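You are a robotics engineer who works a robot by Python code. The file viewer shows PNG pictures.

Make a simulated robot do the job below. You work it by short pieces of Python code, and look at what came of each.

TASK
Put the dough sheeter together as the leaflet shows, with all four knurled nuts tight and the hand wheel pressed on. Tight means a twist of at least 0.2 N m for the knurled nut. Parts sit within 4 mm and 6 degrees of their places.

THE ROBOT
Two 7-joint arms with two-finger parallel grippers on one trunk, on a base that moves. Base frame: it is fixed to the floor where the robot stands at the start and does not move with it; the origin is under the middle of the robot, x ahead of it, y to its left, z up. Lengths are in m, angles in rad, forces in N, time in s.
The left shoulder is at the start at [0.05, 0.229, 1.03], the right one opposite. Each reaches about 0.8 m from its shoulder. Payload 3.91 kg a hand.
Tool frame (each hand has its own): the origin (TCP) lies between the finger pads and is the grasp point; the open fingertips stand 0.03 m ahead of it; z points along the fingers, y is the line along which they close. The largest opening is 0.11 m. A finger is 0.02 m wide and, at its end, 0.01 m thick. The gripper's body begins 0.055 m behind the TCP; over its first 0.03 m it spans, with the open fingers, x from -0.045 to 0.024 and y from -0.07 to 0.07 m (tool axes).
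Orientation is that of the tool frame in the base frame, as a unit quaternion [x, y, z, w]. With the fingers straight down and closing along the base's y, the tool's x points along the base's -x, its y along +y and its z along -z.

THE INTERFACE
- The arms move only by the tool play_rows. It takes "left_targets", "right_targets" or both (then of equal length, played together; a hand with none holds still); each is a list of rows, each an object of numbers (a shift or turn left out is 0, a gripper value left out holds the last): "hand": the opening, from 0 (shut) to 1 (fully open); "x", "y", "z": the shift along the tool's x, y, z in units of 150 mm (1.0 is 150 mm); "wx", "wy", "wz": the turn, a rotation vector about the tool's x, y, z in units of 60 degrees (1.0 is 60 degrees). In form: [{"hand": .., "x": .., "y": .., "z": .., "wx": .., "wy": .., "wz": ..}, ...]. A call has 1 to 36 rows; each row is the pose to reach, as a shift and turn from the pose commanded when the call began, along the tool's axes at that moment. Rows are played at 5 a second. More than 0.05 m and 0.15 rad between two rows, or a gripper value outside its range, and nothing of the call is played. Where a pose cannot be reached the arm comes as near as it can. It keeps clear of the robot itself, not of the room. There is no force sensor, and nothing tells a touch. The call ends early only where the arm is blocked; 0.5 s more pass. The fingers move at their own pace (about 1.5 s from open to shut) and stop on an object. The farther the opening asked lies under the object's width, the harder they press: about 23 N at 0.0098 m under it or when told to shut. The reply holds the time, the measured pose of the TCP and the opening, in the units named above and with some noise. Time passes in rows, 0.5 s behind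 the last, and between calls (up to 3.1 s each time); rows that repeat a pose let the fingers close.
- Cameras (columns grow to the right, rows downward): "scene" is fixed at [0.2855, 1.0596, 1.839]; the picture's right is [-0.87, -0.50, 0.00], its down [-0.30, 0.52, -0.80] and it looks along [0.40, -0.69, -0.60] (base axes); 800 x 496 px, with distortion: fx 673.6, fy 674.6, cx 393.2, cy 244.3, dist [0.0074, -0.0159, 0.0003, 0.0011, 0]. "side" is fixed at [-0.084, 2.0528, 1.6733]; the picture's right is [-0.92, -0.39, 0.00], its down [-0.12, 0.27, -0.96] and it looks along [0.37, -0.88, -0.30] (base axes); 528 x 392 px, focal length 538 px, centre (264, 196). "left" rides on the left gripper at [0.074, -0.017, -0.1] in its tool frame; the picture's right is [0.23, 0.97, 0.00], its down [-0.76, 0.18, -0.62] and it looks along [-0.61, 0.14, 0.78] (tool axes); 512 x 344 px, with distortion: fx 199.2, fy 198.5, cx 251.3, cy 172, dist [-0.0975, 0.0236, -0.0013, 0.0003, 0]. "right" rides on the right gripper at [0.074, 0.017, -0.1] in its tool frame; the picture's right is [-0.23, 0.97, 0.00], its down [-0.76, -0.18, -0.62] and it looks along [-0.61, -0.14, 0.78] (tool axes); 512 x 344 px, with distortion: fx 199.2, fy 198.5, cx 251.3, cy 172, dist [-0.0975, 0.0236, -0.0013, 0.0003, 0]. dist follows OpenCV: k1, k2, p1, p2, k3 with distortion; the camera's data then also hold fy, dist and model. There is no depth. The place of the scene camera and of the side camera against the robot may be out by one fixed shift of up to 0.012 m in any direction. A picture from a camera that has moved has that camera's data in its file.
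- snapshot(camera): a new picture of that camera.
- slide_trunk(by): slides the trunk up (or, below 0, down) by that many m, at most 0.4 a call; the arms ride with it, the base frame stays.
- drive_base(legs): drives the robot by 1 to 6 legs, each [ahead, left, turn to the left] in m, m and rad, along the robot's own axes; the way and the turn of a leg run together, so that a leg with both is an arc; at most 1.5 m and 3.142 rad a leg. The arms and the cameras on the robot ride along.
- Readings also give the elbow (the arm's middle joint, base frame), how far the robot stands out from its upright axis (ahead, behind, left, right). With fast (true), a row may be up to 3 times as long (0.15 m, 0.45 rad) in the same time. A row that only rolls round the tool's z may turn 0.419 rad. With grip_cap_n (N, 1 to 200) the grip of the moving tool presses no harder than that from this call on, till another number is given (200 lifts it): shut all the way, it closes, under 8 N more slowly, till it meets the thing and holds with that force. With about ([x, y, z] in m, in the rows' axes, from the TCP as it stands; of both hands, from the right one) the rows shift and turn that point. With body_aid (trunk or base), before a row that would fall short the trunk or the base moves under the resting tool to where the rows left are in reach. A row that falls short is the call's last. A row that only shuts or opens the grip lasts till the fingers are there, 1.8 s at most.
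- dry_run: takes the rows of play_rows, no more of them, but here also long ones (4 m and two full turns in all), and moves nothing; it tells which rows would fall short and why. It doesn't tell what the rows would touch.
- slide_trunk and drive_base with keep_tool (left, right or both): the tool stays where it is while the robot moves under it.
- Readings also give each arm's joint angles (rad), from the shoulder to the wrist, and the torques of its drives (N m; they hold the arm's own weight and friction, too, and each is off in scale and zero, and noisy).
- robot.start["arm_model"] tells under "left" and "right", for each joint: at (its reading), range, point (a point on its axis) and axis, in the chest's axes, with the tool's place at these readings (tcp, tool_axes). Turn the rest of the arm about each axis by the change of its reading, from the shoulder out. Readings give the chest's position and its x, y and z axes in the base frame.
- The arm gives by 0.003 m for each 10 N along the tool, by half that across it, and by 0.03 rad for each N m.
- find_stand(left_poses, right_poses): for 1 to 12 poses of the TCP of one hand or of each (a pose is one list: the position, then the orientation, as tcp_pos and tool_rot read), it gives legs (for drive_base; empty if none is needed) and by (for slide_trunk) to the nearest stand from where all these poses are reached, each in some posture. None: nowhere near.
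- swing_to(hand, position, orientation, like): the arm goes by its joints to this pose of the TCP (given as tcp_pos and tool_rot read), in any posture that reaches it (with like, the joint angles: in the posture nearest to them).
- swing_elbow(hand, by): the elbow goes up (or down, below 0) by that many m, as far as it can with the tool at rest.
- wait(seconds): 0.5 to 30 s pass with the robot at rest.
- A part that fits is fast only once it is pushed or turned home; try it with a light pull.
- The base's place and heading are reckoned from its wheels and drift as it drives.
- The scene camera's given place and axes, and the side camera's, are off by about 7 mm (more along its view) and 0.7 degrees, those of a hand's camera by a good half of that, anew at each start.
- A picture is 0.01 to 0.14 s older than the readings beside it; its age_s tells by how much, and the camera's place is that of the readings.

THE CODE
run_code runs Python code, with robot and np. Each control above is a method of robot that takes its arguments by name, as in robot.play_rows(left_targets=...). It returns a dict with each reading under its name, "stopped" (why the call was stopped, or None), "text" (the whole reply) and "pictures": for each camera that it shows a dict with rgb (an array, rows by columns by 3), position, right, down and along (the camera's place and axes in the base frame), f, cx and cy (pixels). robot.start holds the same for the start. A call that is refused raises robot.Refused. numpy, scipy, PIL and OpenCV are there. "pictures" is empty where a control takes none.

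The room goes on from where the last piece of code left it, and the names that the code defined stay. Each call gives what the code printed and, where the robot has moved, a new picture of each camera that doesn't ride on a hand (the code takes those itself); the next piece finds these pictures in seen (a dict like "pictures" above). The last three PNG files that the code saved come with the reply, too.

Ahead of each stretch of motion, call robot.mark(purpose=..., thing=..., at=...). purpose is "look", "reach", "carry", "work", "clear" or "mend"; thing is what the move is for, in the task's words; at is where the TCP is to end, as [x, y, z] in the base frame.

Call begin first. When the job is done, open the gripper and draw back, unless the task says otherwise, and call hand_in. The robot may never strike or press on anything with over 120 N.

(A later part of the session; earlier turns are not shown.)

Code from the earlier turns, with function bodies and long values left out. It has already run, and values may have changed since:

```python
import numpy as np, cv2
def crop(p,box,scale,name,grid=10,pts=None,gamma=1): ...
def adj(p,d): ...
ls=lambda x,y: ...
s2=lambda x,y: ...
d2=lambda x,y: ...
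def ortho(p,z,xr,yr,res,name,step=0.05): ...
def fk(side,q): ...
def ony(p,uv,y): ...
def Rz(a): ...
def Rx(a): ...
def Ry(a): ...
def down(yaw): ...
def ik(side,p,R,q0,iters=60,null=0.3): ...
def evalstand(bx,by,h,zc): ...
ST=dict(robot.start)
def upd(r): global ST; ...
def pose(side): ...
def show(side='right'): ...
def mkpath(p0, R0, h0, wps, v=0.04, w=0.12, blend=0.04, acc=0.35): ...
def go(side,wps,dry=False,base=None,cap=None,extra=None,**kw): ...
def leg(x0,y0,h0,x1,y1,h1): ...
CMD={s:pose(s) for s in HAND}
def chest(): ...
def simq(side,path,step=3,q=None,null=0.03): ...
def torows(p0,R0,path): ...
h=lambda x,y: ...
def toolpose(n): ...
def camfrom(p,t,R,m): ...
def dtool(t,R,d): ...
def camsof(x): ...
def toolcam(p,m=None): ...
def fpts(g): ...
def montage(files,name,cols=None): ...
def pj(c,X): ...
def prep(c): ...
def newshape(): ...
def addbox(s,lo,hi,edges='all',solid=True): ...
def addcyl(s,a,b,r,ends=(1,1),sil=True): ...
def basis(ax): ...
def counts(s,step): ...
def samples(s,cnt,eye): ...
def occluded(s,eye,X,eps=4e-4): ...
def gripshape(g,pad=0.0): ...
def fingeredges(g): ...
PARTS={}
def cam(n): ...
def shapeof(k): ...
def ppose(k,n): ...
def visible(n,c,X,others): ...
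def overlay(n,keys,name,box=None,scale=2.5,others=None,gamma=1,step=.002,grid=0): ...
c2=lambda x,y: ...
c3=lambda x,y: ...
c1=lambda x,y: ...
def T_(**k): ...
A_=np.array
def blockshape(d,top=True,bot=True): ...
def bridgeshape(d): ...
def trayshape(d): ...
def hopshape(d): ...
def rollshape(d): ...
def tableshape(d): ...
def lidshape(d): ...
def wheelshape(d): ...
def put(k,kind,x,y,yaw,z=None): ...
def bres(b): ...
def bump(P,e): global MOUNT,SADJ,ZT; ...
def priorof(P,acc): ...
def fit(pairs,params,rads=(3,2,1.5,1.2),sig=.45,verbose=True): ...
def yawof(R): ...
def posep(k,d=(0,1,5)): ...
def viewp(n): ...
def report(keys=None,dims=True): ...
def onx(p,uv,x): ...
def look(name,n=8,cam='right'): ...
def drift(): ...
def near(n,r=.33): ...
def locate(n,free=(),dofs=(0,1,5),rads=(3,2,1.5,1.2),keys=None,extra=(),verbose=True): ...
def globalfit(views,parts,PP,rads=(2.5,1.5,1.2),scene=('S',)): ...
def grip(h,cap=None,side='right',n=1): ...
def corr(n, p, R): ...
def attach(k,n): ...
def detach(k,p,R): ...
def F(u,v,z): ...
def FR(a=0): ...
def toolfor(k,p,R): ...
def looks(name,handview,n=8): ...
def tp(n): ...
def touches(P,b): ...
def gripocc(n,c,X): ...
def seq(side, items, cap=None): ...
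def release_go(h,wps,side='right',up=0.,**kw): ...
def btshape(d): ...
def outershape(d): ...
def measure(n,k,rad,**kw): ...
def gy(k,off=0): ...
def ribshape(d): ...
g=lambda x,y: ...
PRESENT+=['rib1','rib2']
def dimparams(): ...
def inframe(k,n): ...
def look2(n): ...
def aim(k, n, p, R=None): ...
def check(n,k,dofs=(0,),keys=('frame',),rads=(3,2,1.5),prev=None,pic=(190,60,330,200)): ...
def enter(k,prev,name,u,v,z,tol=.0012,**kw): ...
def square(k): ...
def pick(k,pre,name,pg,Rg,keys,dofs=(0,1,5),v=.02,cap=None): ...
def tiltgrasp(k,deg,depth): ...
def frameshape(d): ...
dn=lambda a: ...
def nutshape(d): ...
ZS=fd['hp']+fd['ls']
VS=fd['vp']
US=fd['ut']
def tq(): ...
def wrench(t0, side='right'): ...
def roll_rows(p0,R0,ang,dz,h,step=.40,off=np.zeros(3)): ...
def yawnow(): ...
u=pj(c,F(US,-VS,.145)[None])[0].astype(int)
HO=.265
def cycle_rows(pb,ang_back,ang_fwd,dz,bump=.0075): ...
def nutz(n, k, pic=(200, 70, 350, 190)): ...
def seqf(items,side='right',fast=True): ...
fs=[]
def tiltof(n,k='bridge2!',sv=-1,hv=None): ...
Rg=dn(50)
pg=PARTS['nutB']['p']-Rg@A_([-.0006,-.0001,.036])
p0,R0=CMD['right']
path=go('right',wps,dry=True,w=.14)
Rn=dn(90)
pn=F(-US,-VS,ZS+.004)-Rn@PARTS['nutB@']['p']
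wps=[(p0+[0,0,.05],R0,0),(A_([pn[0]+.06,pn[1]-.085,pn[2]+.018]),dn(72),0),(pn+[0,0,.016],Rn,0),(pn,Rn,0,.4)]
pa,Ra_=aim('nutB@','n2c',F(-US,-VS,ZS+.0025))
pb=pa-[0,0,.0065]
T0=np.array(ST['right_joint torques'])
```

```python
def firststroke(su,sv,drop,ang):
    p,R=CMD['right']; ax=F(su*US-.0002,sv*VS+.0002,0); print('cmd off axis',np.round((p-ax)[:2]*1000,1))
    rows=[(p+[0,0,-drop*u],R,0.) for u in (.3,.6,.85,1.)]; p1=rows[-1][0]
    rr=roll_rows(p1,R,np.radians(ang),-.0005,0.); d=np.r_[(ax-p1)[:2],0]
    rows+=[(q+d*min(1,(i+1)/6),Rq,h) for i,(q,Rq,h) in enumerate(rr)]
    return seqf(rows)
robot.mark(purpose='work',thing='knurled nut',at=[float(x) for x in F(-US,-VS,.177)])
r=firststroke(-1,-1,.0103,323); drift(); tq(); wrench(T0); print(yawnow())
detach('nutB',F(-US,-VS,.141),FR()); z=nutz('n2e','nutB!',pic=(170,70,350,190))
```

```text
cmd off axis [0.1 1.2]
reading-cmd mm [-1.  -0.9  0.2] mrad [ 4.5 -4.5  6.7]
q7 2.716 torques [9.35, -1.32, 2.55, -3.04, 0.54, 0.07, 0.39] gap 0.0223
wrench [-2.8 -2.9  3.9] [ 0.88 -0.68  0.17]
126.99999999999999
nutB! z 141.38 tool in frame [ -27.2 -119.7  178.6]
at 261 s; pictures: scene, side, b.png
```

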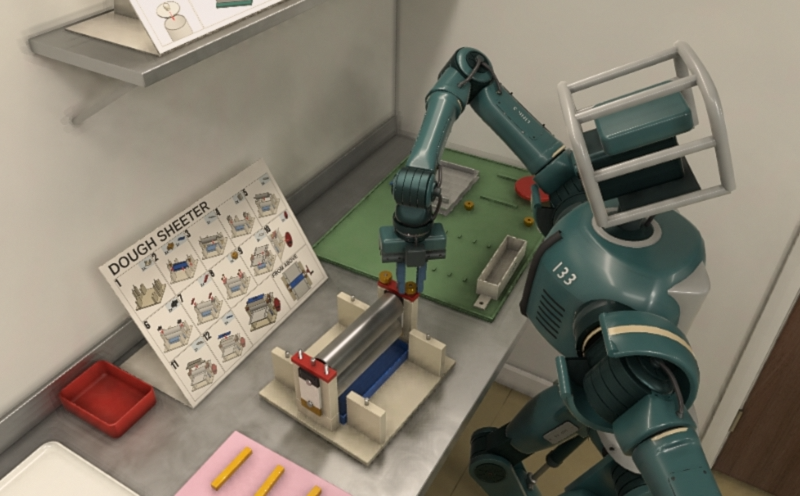

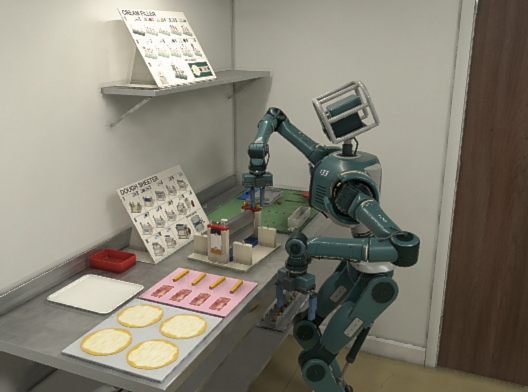

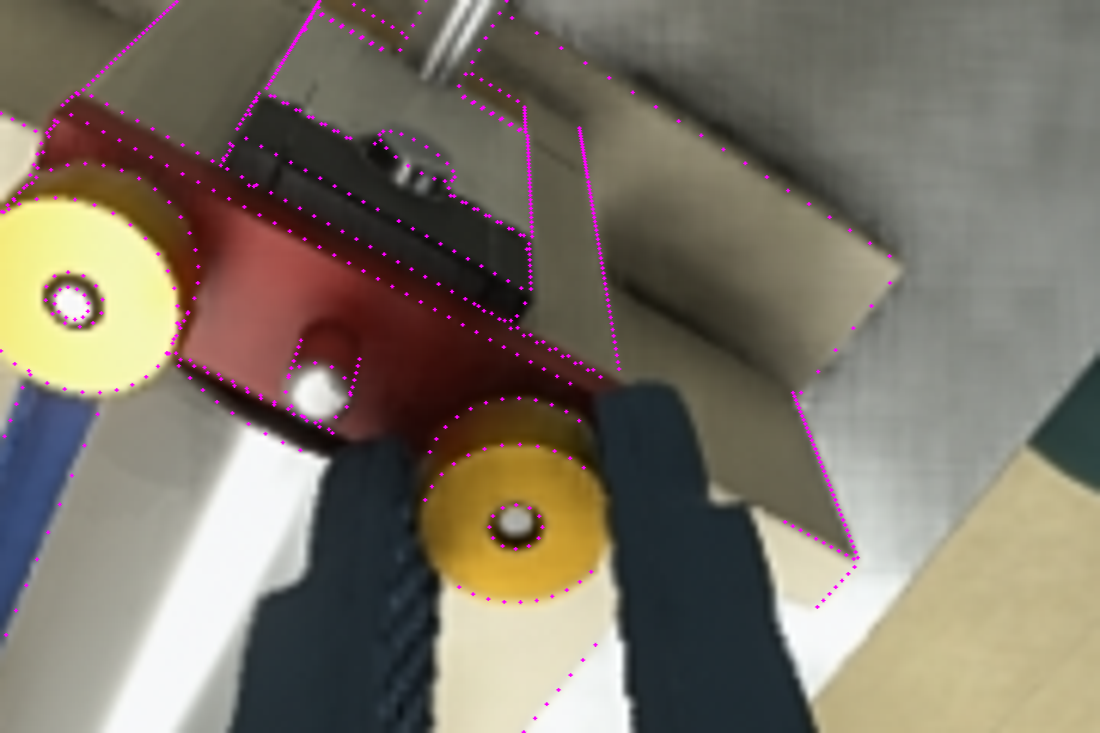

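```python
def rundown(k,su,sv,angs,tag,zt=.1765,pic=(170,70,350,190)):
    pb=F(su*US-.0002,sv*VS+.0002,zt)
    for i,a in enumerate(angs):
        ab,af=(a,a) if np.isscalar(a) else a
        r=seqf(cycle_rows(pb,np.radians(ab),np.radians(af),-.0006*af/270,bump=.0065)); drift(); tq(); z=nutz(tag+str(i),k,pic=pic)
        if r.get('stopped') or ST['right_joint torques'][6]>.5: break
    print('yaw',yawnow())
rundown('nutB!',-1,-1,[270,270,270],'n2f')
looks('n2fs','n2f2',24); tiltof('n2fs',hv='n2f2')
```

```text
reading-cmd mm [-1.4 -0.2 -1.3] mrad [-1.8 -3.6  0.4]
q7 2.745 torques [13.4, -0.41, 3.49, -3.09, 0.48, 0.21, 0.38] gap 0.0223
nutB! z 140.44 tool in frame [ -27.  -119.8  175. ]
reading-cmd mm [-1.6  0.5 -1.6] mrad [-1.8  0.9 -4.1]
q7 2.756 torques [12.06, -1.28, 3.06, -2.58, 0.63, 0.22, 0.36] gap 0.0223
nutB! z 139.73 tool in frame [ -27.1 -119.6  175.6]
reading-cmd mm [-1.7  0.5 -1.6] mrad [-1.8 -3.6 -1.4]
q7 2.768 torques [12.68, -1.1, 3.1, -2.56, 0.44, 0.13, 0.26] gap 0.0223
nutB! z 138.95 tool in frame [ -27.2 -119.7  175.6]
yaw 126.99999999999999
bridge2! in frame mm [  -0.11 -117.35  129.18] yaw,pitch,roll deg [ 0.74  0.96 -0.11]
at 280 s; pictures: scene, side, b.png
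```

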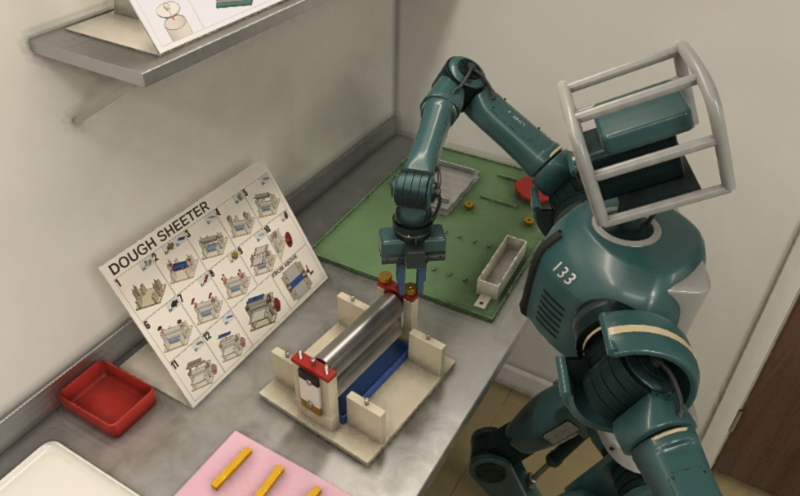

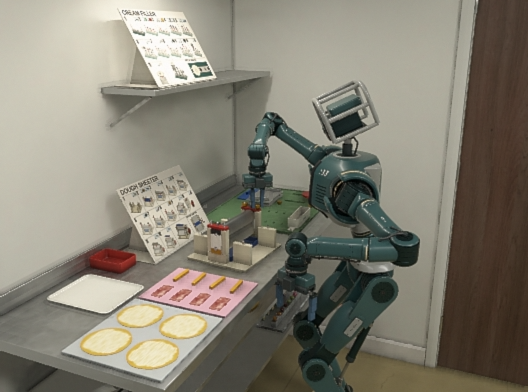

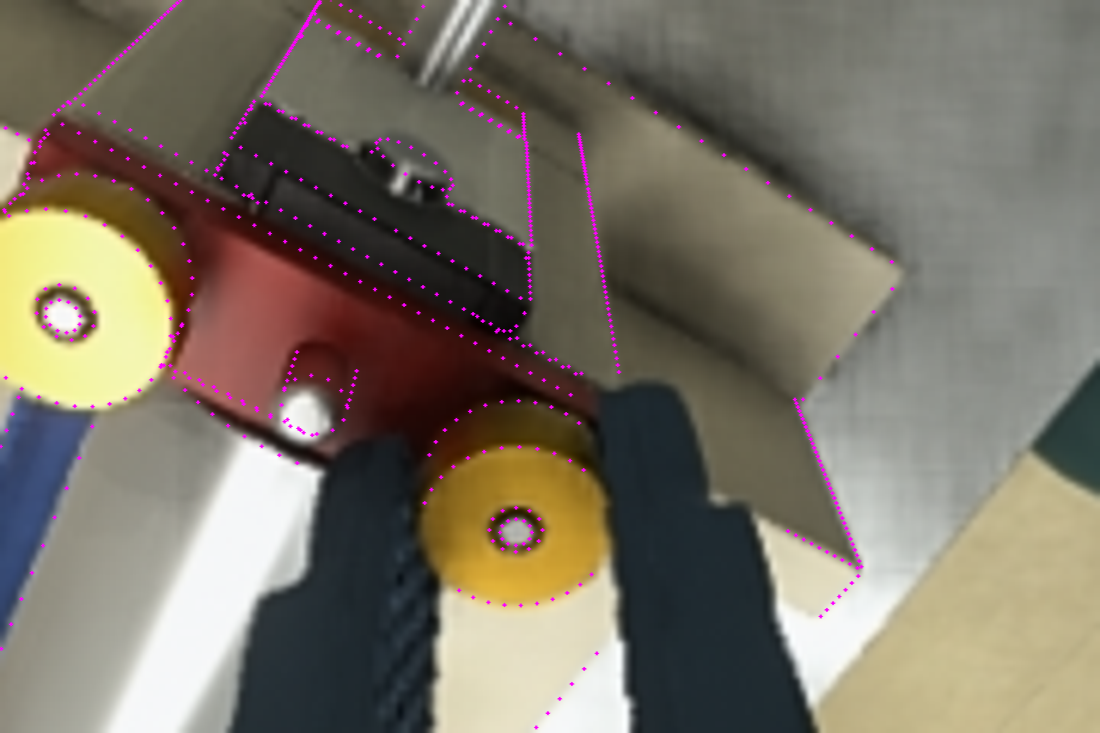

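```python
rundown('nutB!',-1,-1,[(225,140)],'n2g',zt=.1755)
def twist(deg,log=True):
    p,R=CMD['right']; n=max(1,int(np.ceil(abs(deg)/12))); r=seqf([(p,Rz(-np.radians(deg)*(i+1)/n)@R,0.) for i in range(n)],fast=False)
    if log: print('yaw %.0f'%yawnow(),end=' '); drift(); tq()
    return ST['right_joint torques'][6]
t7=ST['right_joint torques'][6]
for i in range(3):
    if t7>.62: break
    t7=twist(25)
nutz('n2h','nutB!',pic=(170,70,350,190))
```

```text
reading-cmd mm [-0.6 -0.1 -0.7] mrad [-3.8 -1.1  0.8]
q7 1.344 torques [12.7, -0.4, 3.0, -3.06, -0.4, -0.18, 0.3] gap 0.0223
nutB! z 138.25 tool in frame [ -27.4 -118.1  174.4]
yaw -148.0
yaw -173 reading-cmd mm [-0.6  0.1 -0.8] mrad [-2.1  1.9 -2.1]
q7 1.773 torques [13.3, -0.53, 3.42, -3.43, 0.09, 0.01, 0.33] gap 0.0223
yaw 162 reading-cmd mm [-0.6  0.3 -0.9] mrad [-1.3  4.3  1. ]
q7 2.187 torques [13.29, 0.05, 2.46, -2.93, -0.11, 0.65, 0.32] gap 0.0223
yaw 137 reading-cmd mm [-2.1 -0.8 -0.3] mrad [-0.4  4.5  1.4]
q7 2.604 torques [13.4, 0.12, 3.01, -3.41, -0.1, 0.6, 0.37] gap 0.0223
nutB! z 138.19 tool in frame [ -27.4 -118.9  174.8]
at 288 s; pictures: scene, side, b.png
```

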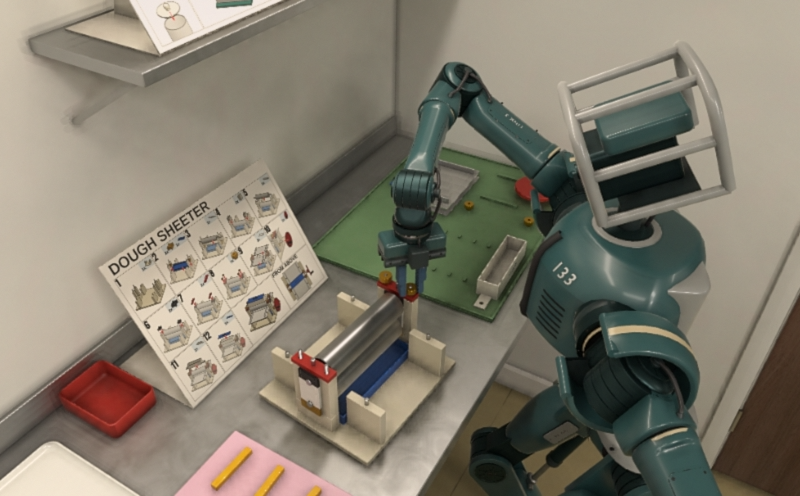

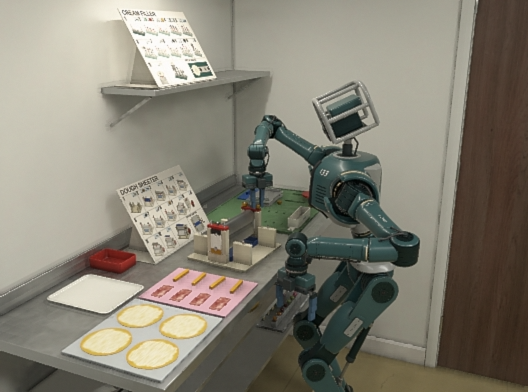

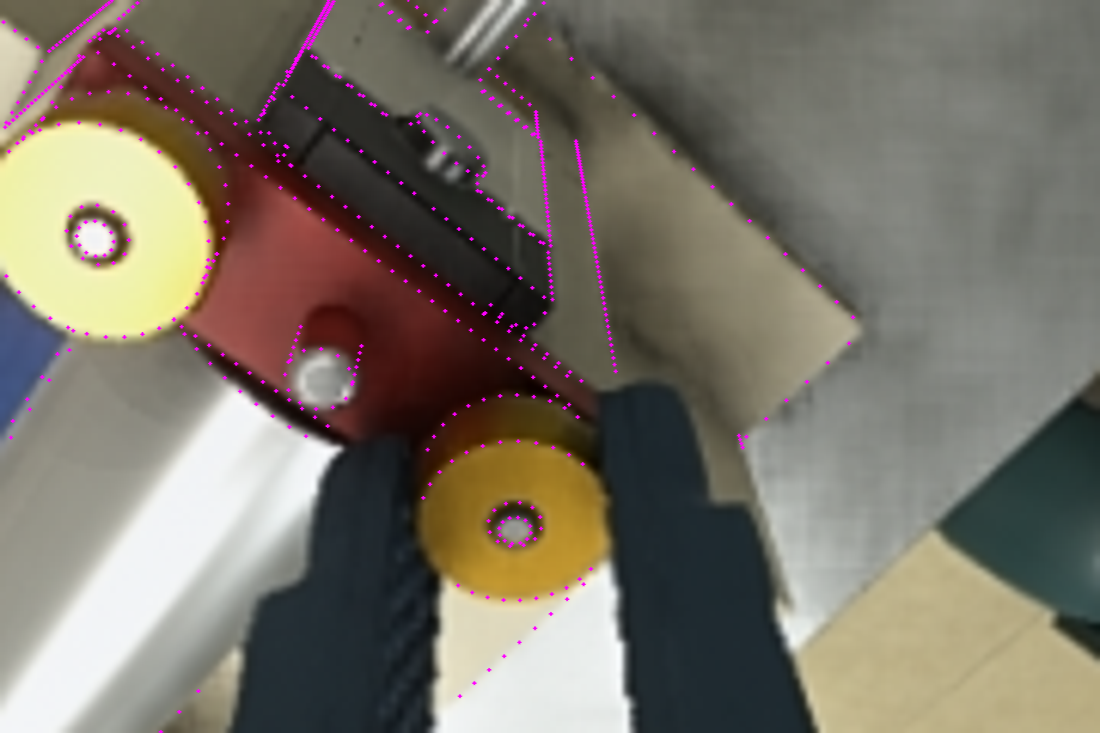

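```python
looks('n2hs','n2h',24); tiltof('n2hs',hv='n2h')
rundown('nutB!',-1,-1,[(270,50)],'n2i',zt=.1755)
t7=ST['right_joint torques'][6]
for a in [50,80,50,50]:
    if t7>.6: break
    t7=twist(a)
nutz('n2j','nutB!',pic=(170,70,350,190)); looks('n2js','n2j',24); tiltof('n2js',hv='n2j')
```

```text
bridge2! in frame mm [  -0.07 -117.62  129.33] yaw,pitch,roll deg [ 0.32  0.06 -0.  ]
reading-cmd mm [-2.5 -1.1 -0.7] mrad [-0.1 -2.   0.4]
q7 -1.122 torques [15.25, 1.37, 3.8, -3.56, -0.43, 0.56, 0.37] gap 0.0223
nutB! z 136.92 tool in frame [ -30.4 -118.9  173.3]
yaw -3.000000000000009
yaw -53 reading-cmd mm [-2.2 -0.5 -0.9] mrad [ 0.9 -2.7 -1.4]
q7 -0.262 torques [14.71, 1.2, 3.44, -2.8, 0.07, 0.73, 0.44] gap 0.0223
yaw -133 reading-cmd mm [-0.5  0.5 -0.5] mrad [ 1.6 -3.7  9.4]
q7 1.093 torques [14.49, 0.24, 3.53, -2.43, 0.37, 0.73, 0.64] gap 0.0223
nutB! z 137.72 tool in frame [ -26.9 -116.9  173.9]
bridge2! in frame mm [   0.33 -118.78  128.27] yaw,pitch,roll deg [ 1.81 -1.99  0.25]
at 296 s; pictures: scene, side, b.png
```

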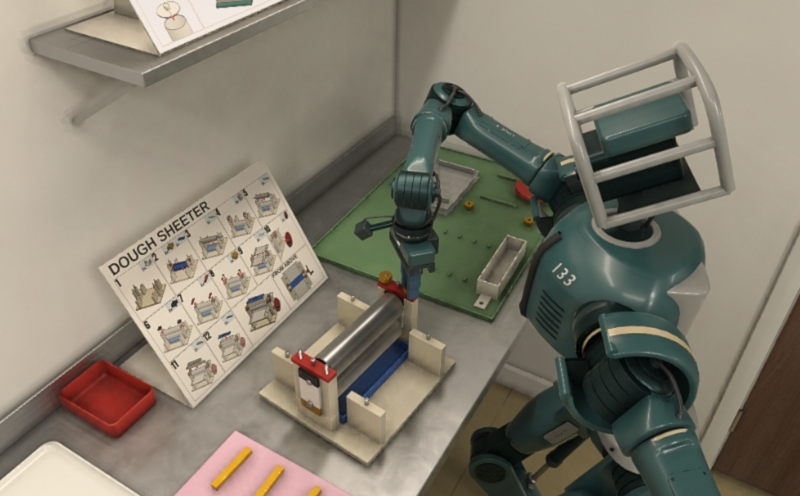

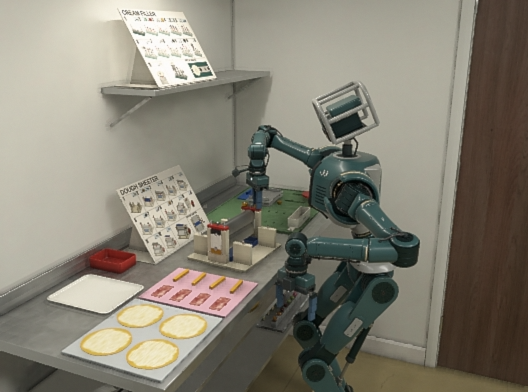

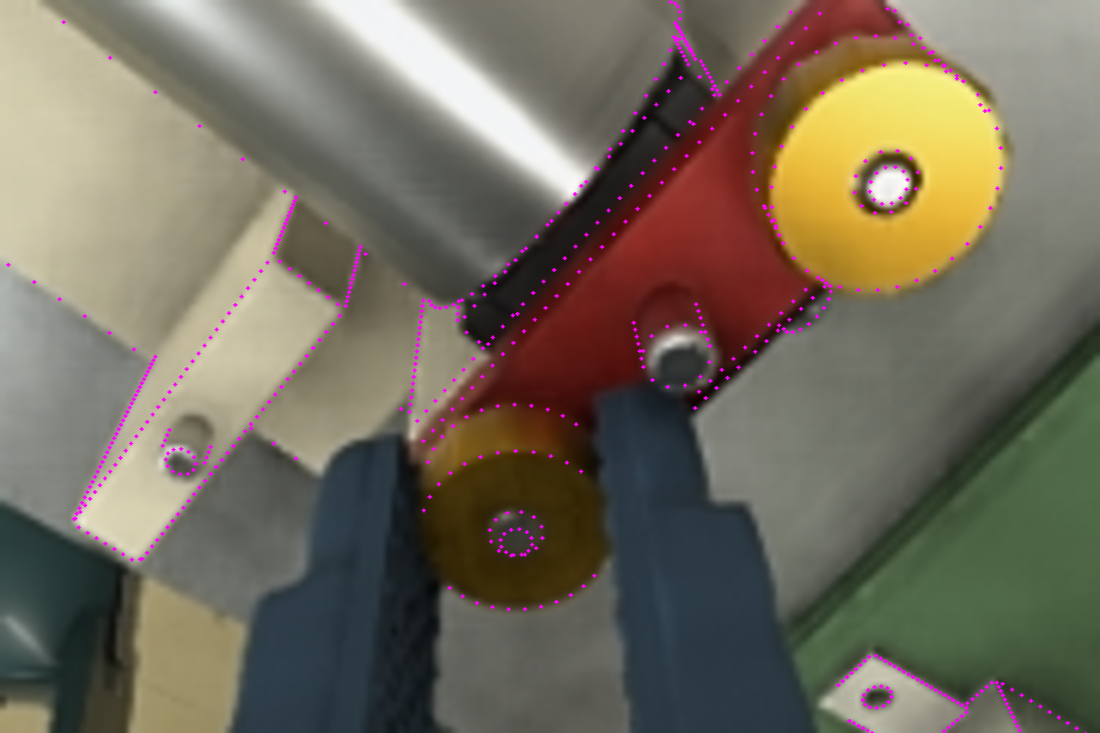

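```python
t7=twist(14); print(r['text'] if False else '')
look2('n2k'); fit([('n2k','frame')],viewp('n2k'),(3,2,1.5)); looks('n2ks','n2k',24); tiltof('n2ks',hv='n2k')
crop(cam('n2ks'),(u[0]-25,u[1]-22,u[0]+45,u[1]+33),14,'/tmp/c/m1.bmp',grid=0,gamma=.8); montage(fs,'c.png',2)
```

```text
yaw -147 reading-cmd mm [-0.3  0.4 -0.5] mrad [0.  0.  6.2]
q7 1.332 torques [13.92, 0.53, 3.71, -2.22, 0.41, 0.15, 0.66] gap 0.0223

n2k frame:386/0.25 VD [ 0.002   0.0007 -0.0015 -0.0013  0.0008  0.0046]
bridge2! in frame mm [   0.09 -118.71  128.87] yaw,pitch,roll deg [ 1.29 -0.83  0.11]
at 296 s; pictures: scene, side, c.png
```

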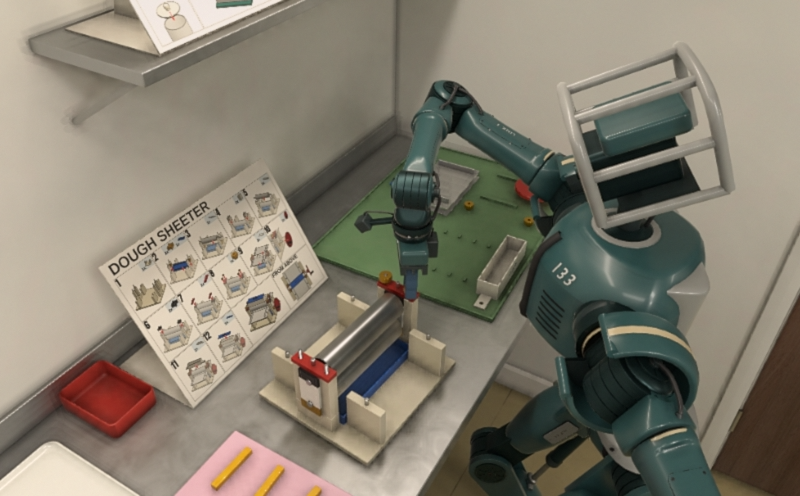

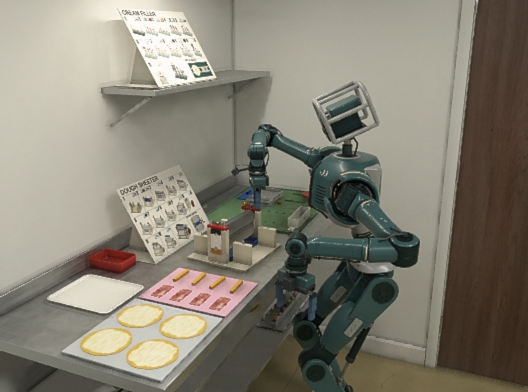

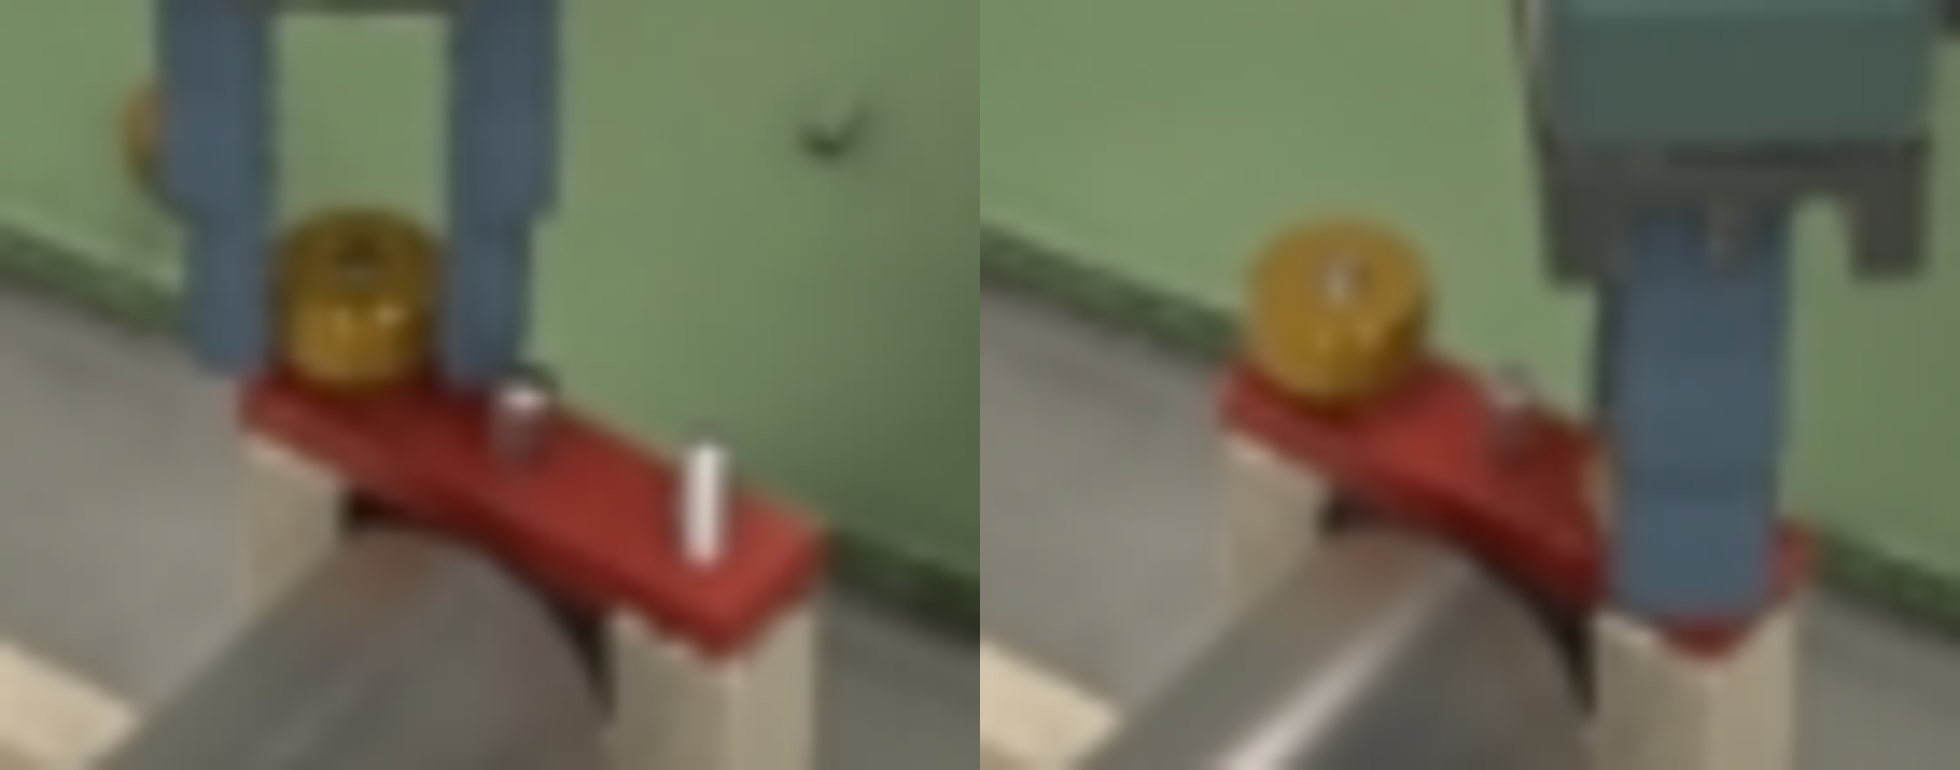

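```python
def hop_rows(su,sv,yaw_to,zt=.1750):
    # open, rise over the studs, cross to the other nut while winding back, come down and shut
    p0,R0=CMD['right']; pb=F(su*US-.0002,sv*VS+.0002,zt); ang=np.radians(yaw_to)
    rows=[(p0,R0,HO),(p0+[0,0,.008],R0,HO)]; n=max(6,int(np.ceil(abs(ang)/.4))+1)
    for i in range(n):
        u=(i+1)/n; s=u*u*(3-2*u); rows.append((p0+(pb-p0)*s+[0,0,.019 if i<n-1 else .016],Rz(ang*u)@R0,HO))
    R1=rows[-1][1]; return rows+[(pb+[0,0,.008],R1,HO),(pb+[0,0,.002],R1,HO),(pb,R1,HO)]
robot.mark(purpose='reach',thing='knurled nut',at=[float(x) for x in F(US,-VS,.175)])
rows=hop_rows(1,-1,189); rows=rows[:2]+[(rows[1][0]+[0,0,.009],rows[1][1],HO)]+rows[2:]
p,R,h=rows[-1]; r=seqf(rows+[(p,R,0.)]); drift(); tq(); print(yawnow())
robot.mark(purpose='work',thing='knurled nut',at=[float(x) for x in F(US,-VS,.175)])
for a in [30,35,35]:
    t7=twist(a)
    if t7>.62: break
nutz('n1m','nutA!',pic=(170,70,350,190))
```

```text
reading-cmd mm [-1.8 -0.3 -1. ] mrad [-1.4  3.7  6.1]
q7 -2.108 torques [14.65, -0.08, 3.84, -2.52, -0.17, 0.55, 0.38] gap 0.0223
41.999999999999986
yaw 12 reading-cmd mm [-2.  -0.1 -1.1] mrad [-0.2  2.   9. ]
q7 -1.590 torques [15.29, 1.11, 3.35, -3.14, -0.59, 0.5, 0.36] gap 0.0224
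yaw -23 reading-cmd mm [-2.   0.1 -1.2] mrad [0.4 2.  7. ]
q7 -0.983 torques [14.34, 1.17, 3.12, -2.03, -0.11, 0.57, 0.41] gap 0.0224
yaw -58 reading-cmd mm [-2.2 -0.6 -0.5] mrad [2.7 0.8 4.5]
q7 -0.374 torques [14.66, -0.21, 3.57, -2.05, 0.08, 0.09, 0.38] gap 0.0224
nutA! z 138.24 tool in frame [  27.3 -116.7  174.4]
at 303 s; pictures: scene, side, b.png
```

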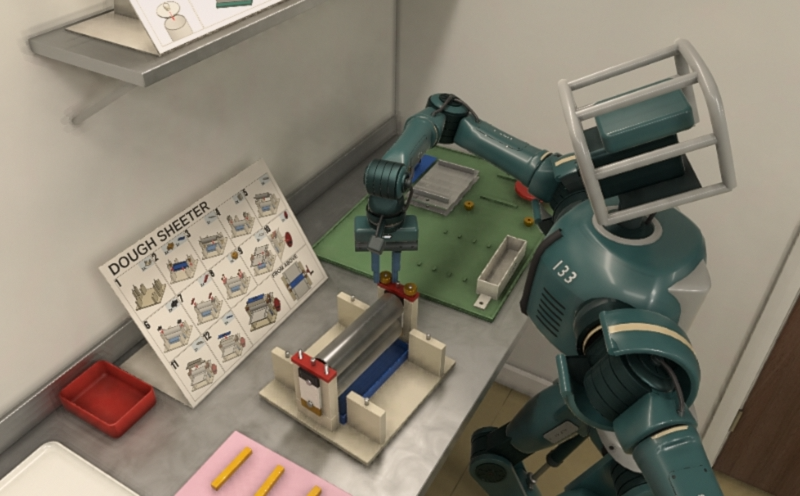

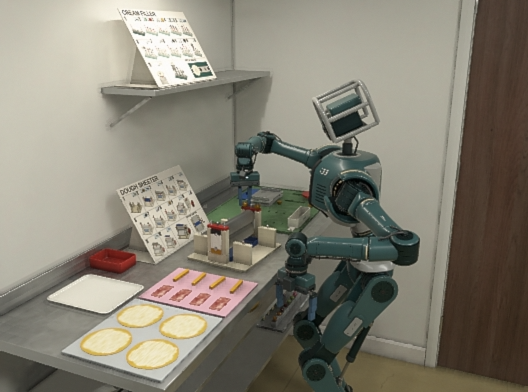

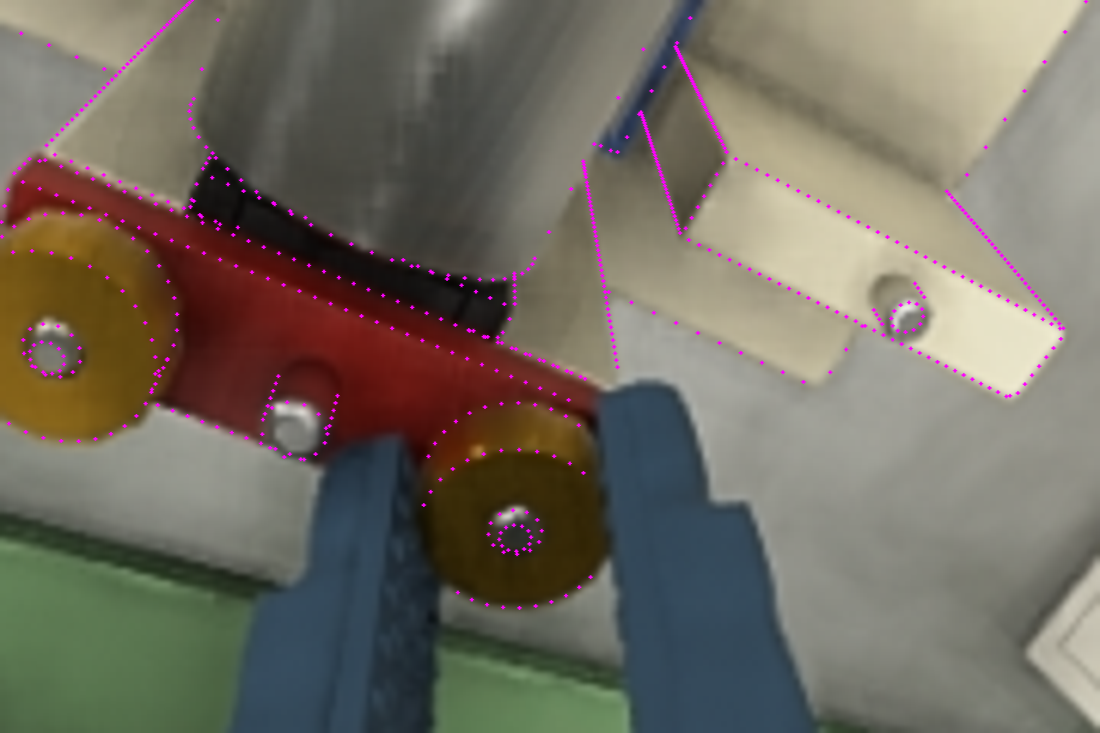

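```python
for a in [75,30,25,25,20]:
    t7=twist(a)
    if t7>.62: break
nutz('n1n','nutA!',pic=(170,70,350,190)); looks('n1ns','n1n',24); tiltof('n1ns',hv='n1n')
```

```text
yaw -133 reading-cmd mm [-1.7 -0.6 -0.7] mrad [ 0.8 -1.8  5. ]
q7 0.908 torques [15.02, 0.28, 3.46, -3.11, -0.12, 0.52, 0.48] gap 0.0224
yaw -163 reading-cmd mm [-1.2 -0.4 -1.5] mrad [ 2.3 -1.7 -3.6]
q7 1.433 torques [14.13, -0.47, 3.69, -1.35, 0.5, 0.14, 0.49] gap 0.0224
yaw 172 reading-cmd mm [-1.2 -0.5 -1.5] mrad [ 1.9 -2.1  9.5]
q7 1.843 torques [14.75, 0.59, 3.78, -3.03, -0.2, 0.37, 0.58] gap 0.0224
yaw 147 reading-cmd mm [-1.2 -0.7 -1.6] mrad [0.  0.  6.5]
q7 2.272 torques [13.94, -0.46, 3.44, -3.09, -0.05, -0.02, 0.61] gap 0.0224
yaw 127 reading-cmd mm [-1.3 -0.8 -1.6] mrad [-0.9 -1.8  9.4]
q7 2.608 torques [14.03, -1.07, 3.31, -3.78, 0.11, 0.03, 0.69] gap 0.0224
nutA! z 137.85 tool in frame [  29.2 -119.7  174. ]
bridge2! in frame mm [  -0.18 -119.16  128.64] yaw,pitch,roll deg [-0.07  0.14 -0.02]
at 309 s; pictures: scene, side, b.png
```

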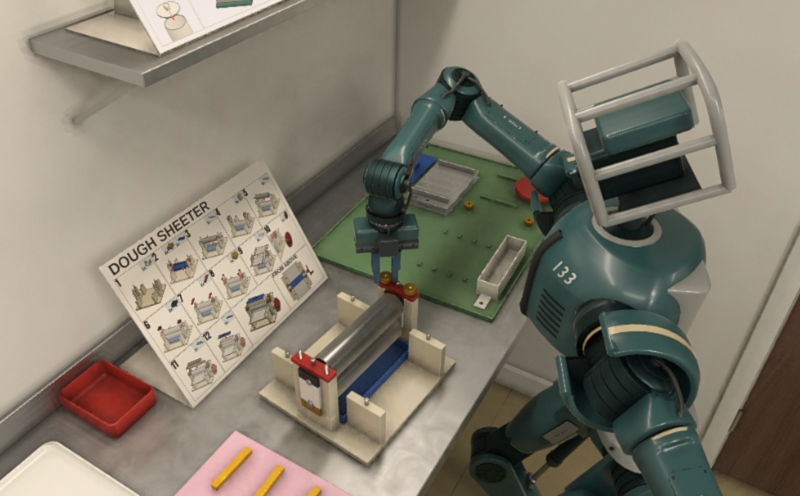

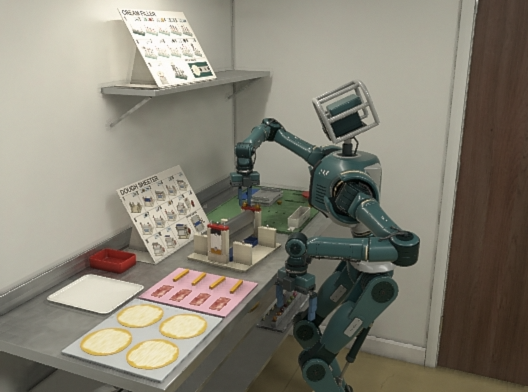

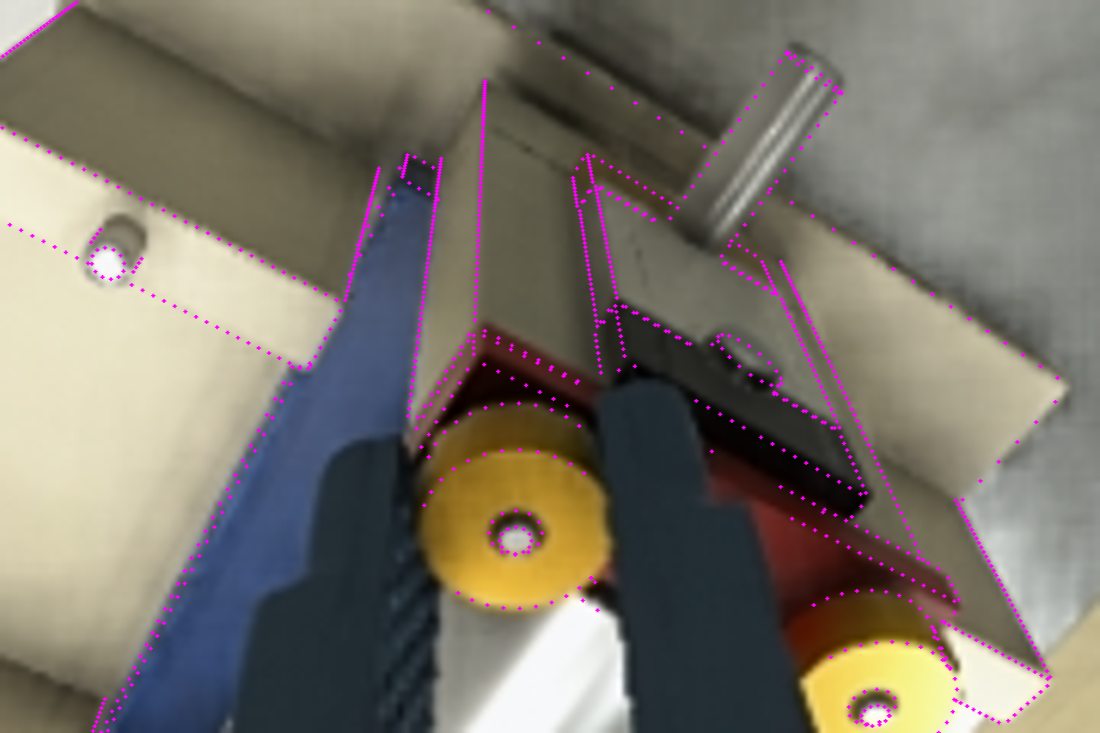

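```python
pb=F(US-.0002,-VS+.0002,.1745)
r=seqf(cycle_rows(pb,np.radians(90),np.radians(35),0,bump=0)); drift(); tq()
for a in [25,25]:
    if ST['right_joint torques'][6]>.88 or ST['right_finger_gap']>.0228: break
    t7=twist(a)
nutz('n1o','nutA!',pic=(170,70,350,190))
```

```text
reading-cmd mm [-0.8 -0.6 -1.7] mrad [ 6.   2.1 17.1]
q7 1.667 torques [14.34, 0.93, 3.17, -3.05, -0.05, 0.49, 0.65] gap 0.0239
nutA! z 138.28 tool in frame [  28.5 -118.3  172.9]
at 311 s; pictures: scene, side, b.png
```

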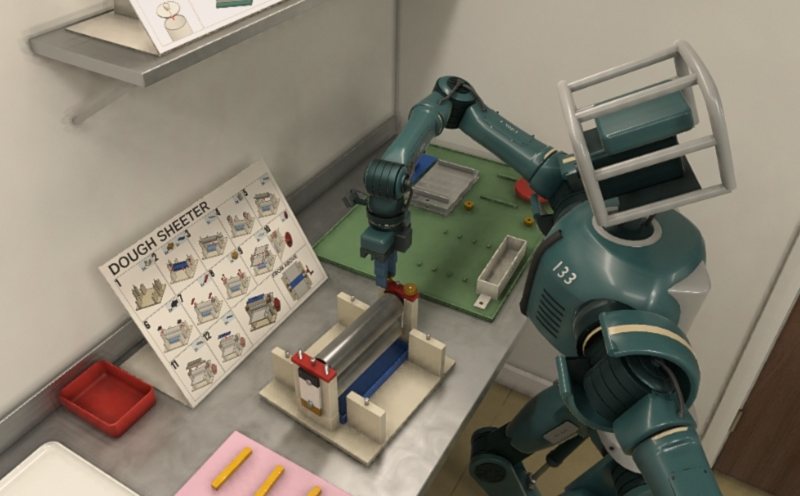

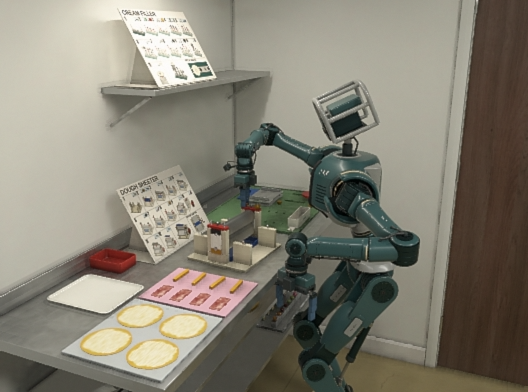

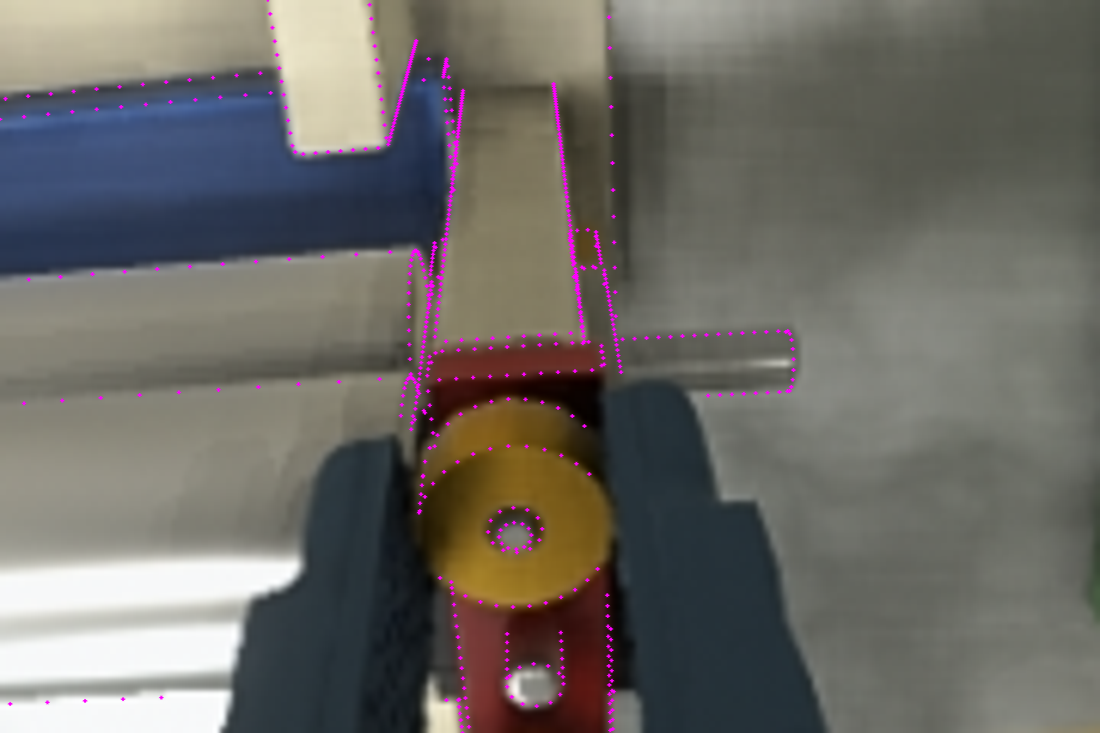

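```python
p0,R0=CMD['right']; nC=PARTS['nutC']['p'].copy(); Rg=dn(-60); pg=nC+[0,0,.036]
wps=[(p0+[0,0,.035],R0,.30),(A_([nC[0]-.005,nC[1]+.10,1.02]),dn(-80),.33),(pg+[0,0,.022],Rg,.33)]
path=go('right',wps,dry=True,w=.14,v=.045); q=simq('right',path,4)
for yaw in (55,65):
    for su in (-1,1):
        pn=F(su*US,VS,ZS+.04); pp=mkpath(pg,Rg,0,[(pg+[0,0,.06],Rg,0),(A_([.78,.1,1.1]),dn(0),0),(pn,dn(yaw),0)]); print(yaw,su); simq('right',pp,100,q=q)
```

```text
19 rows: every row is in reach
[0.756 0.232 1.054] e 0.0000 [ 1.99  0.58 -1.74  1.89 -1.21  1.53  1.68] elb [ 0.78 -0.07  1.25]
[0.765 0.142 1.067] e 0.0000 [ 2.03  0.88 -1.71  2.07 -1.21  1.63  1.2 ] elb [ 0.76 -0.16  1.23]
[0.777 0.013 1.047] e 0.0000 [ 2.01  1.34 -1.69  2.23 -1.3   1.76  0.36] elb [ 0.69 -0.27  1.18]
[ 0.789 -0.115  1.027] e 0.0000 [ 1.9   1.74 -1.59  2.18 -1.44  1.86 -0.64] elb [ 0.59 -0.33  1.13]
[ 0.797 -0.24   0.946] e 0.0000 [ 1.65  2.   -1.64  1.97 -1.6   1.59 -1.6 ] elb [ 0.52 -0.34  1.13]
[ 0.798 -0.263  0.925] e 0.0000 [ 1.56  2.01 -1.65  1.91 -1.6   1.48 -1.75] elb [ 0.51 -0.34  1.14]
55 -1
[ 0.798 -0.263  0.909] e 0.0000 [ 1.52  2.01 -1.68  1.91 -1.6   1.42 -1.75] elb [ 0.51 -0.34  1.15]
[0.726 0.473 1.066] e 0.0000 [ 1.85 -0.26 -1.6   0.86 -1.3   1.67 -2.53] elb [0.71 0.18 1.22]
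55 1
[ 0.798 -0.263  0.909] e 0.0000 [ 1.52  2.01 -1.68  1.91 -1.6   1.42 -1.75] elb [ 0.51 -0.34  1.15]
[0.782 0.467 1.066] e 0.0000 [ 1.82 -0.27 -1.61  0.65 -1.34  1.7  -2.73] elb [0.7  0.18 1.21]
65 -1
[ 0.798 -0.263  0.909] e 0.0000 [ 1.52  2.01 -1.68  1.91 -1.6   1.42 -1.75] elb [ 0.51 -0.34  1.15]
[0.726 0.473 1.066] e 0.0000 [ 1.84 -0.26 -1.59  0.86 -1.31  1.67 -2.71] elb [0.71 0.18 1.22]
65 1
[ 0.798 -0.263  0.909] e 0.0000 [ 1.52  2.01 -1.68  1.91 -1.6   1.42 -1.75] elb [ 0.51 -0.34  1.15]
[0.782 0.467 1.066] e 0.0000 [ 1.82 -0.27 -1.6   0.65 -1.35  1.7  -2.9 ] elb [0.7  0.18 1.21]
at 311 s; pictures: scene, side
```

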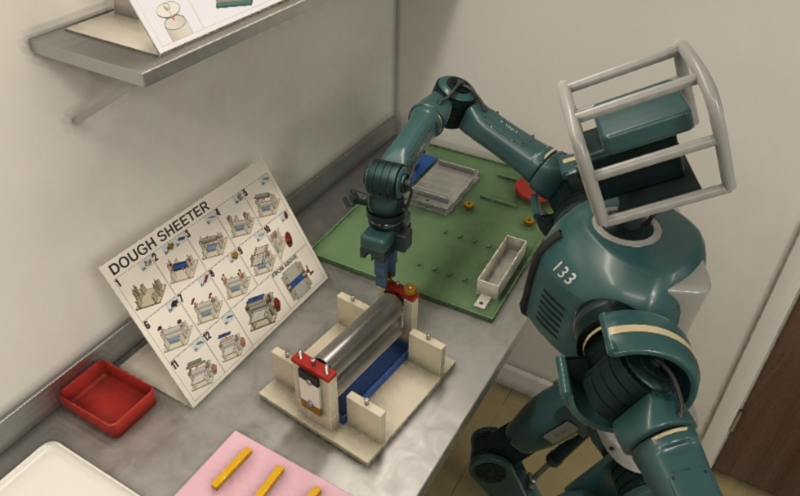

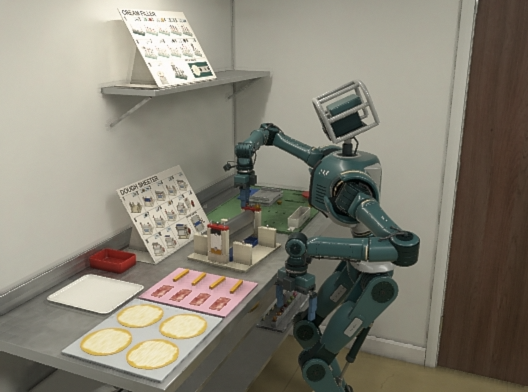

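```python
robot.mark(purpose='reach',thing='knurled nut',at=[float(x) for x in pg])
release_go(.30,wps,w=.14,v=.045); drift(); tq()
look2('n3a'); locate('n3a',free=['nutC'],dofs=(0,1),keys=['nutC']); report(['nutC'],False)
overlay('n3a',PRESENT,'b.png',scale=2.2)
```

```text
reading-cmd mm [-0.8 -1.5 -0.6] mrad [-4.5  0.3 -0. ]
q7 -1.761 torques [-0.4, -3.97, 3.7, 0.15, 0.1, 0.14, 0.16] gap 0.0359
n3a nutC:83/0.14 VD [-0.     -0.     -0.001  -0.0001 -0.0001  0.    ]
    nutC [ 0.7995 -0.2623  0.8666] yaw 0.00
at 316 s; pictures: scene, side, b.png
```

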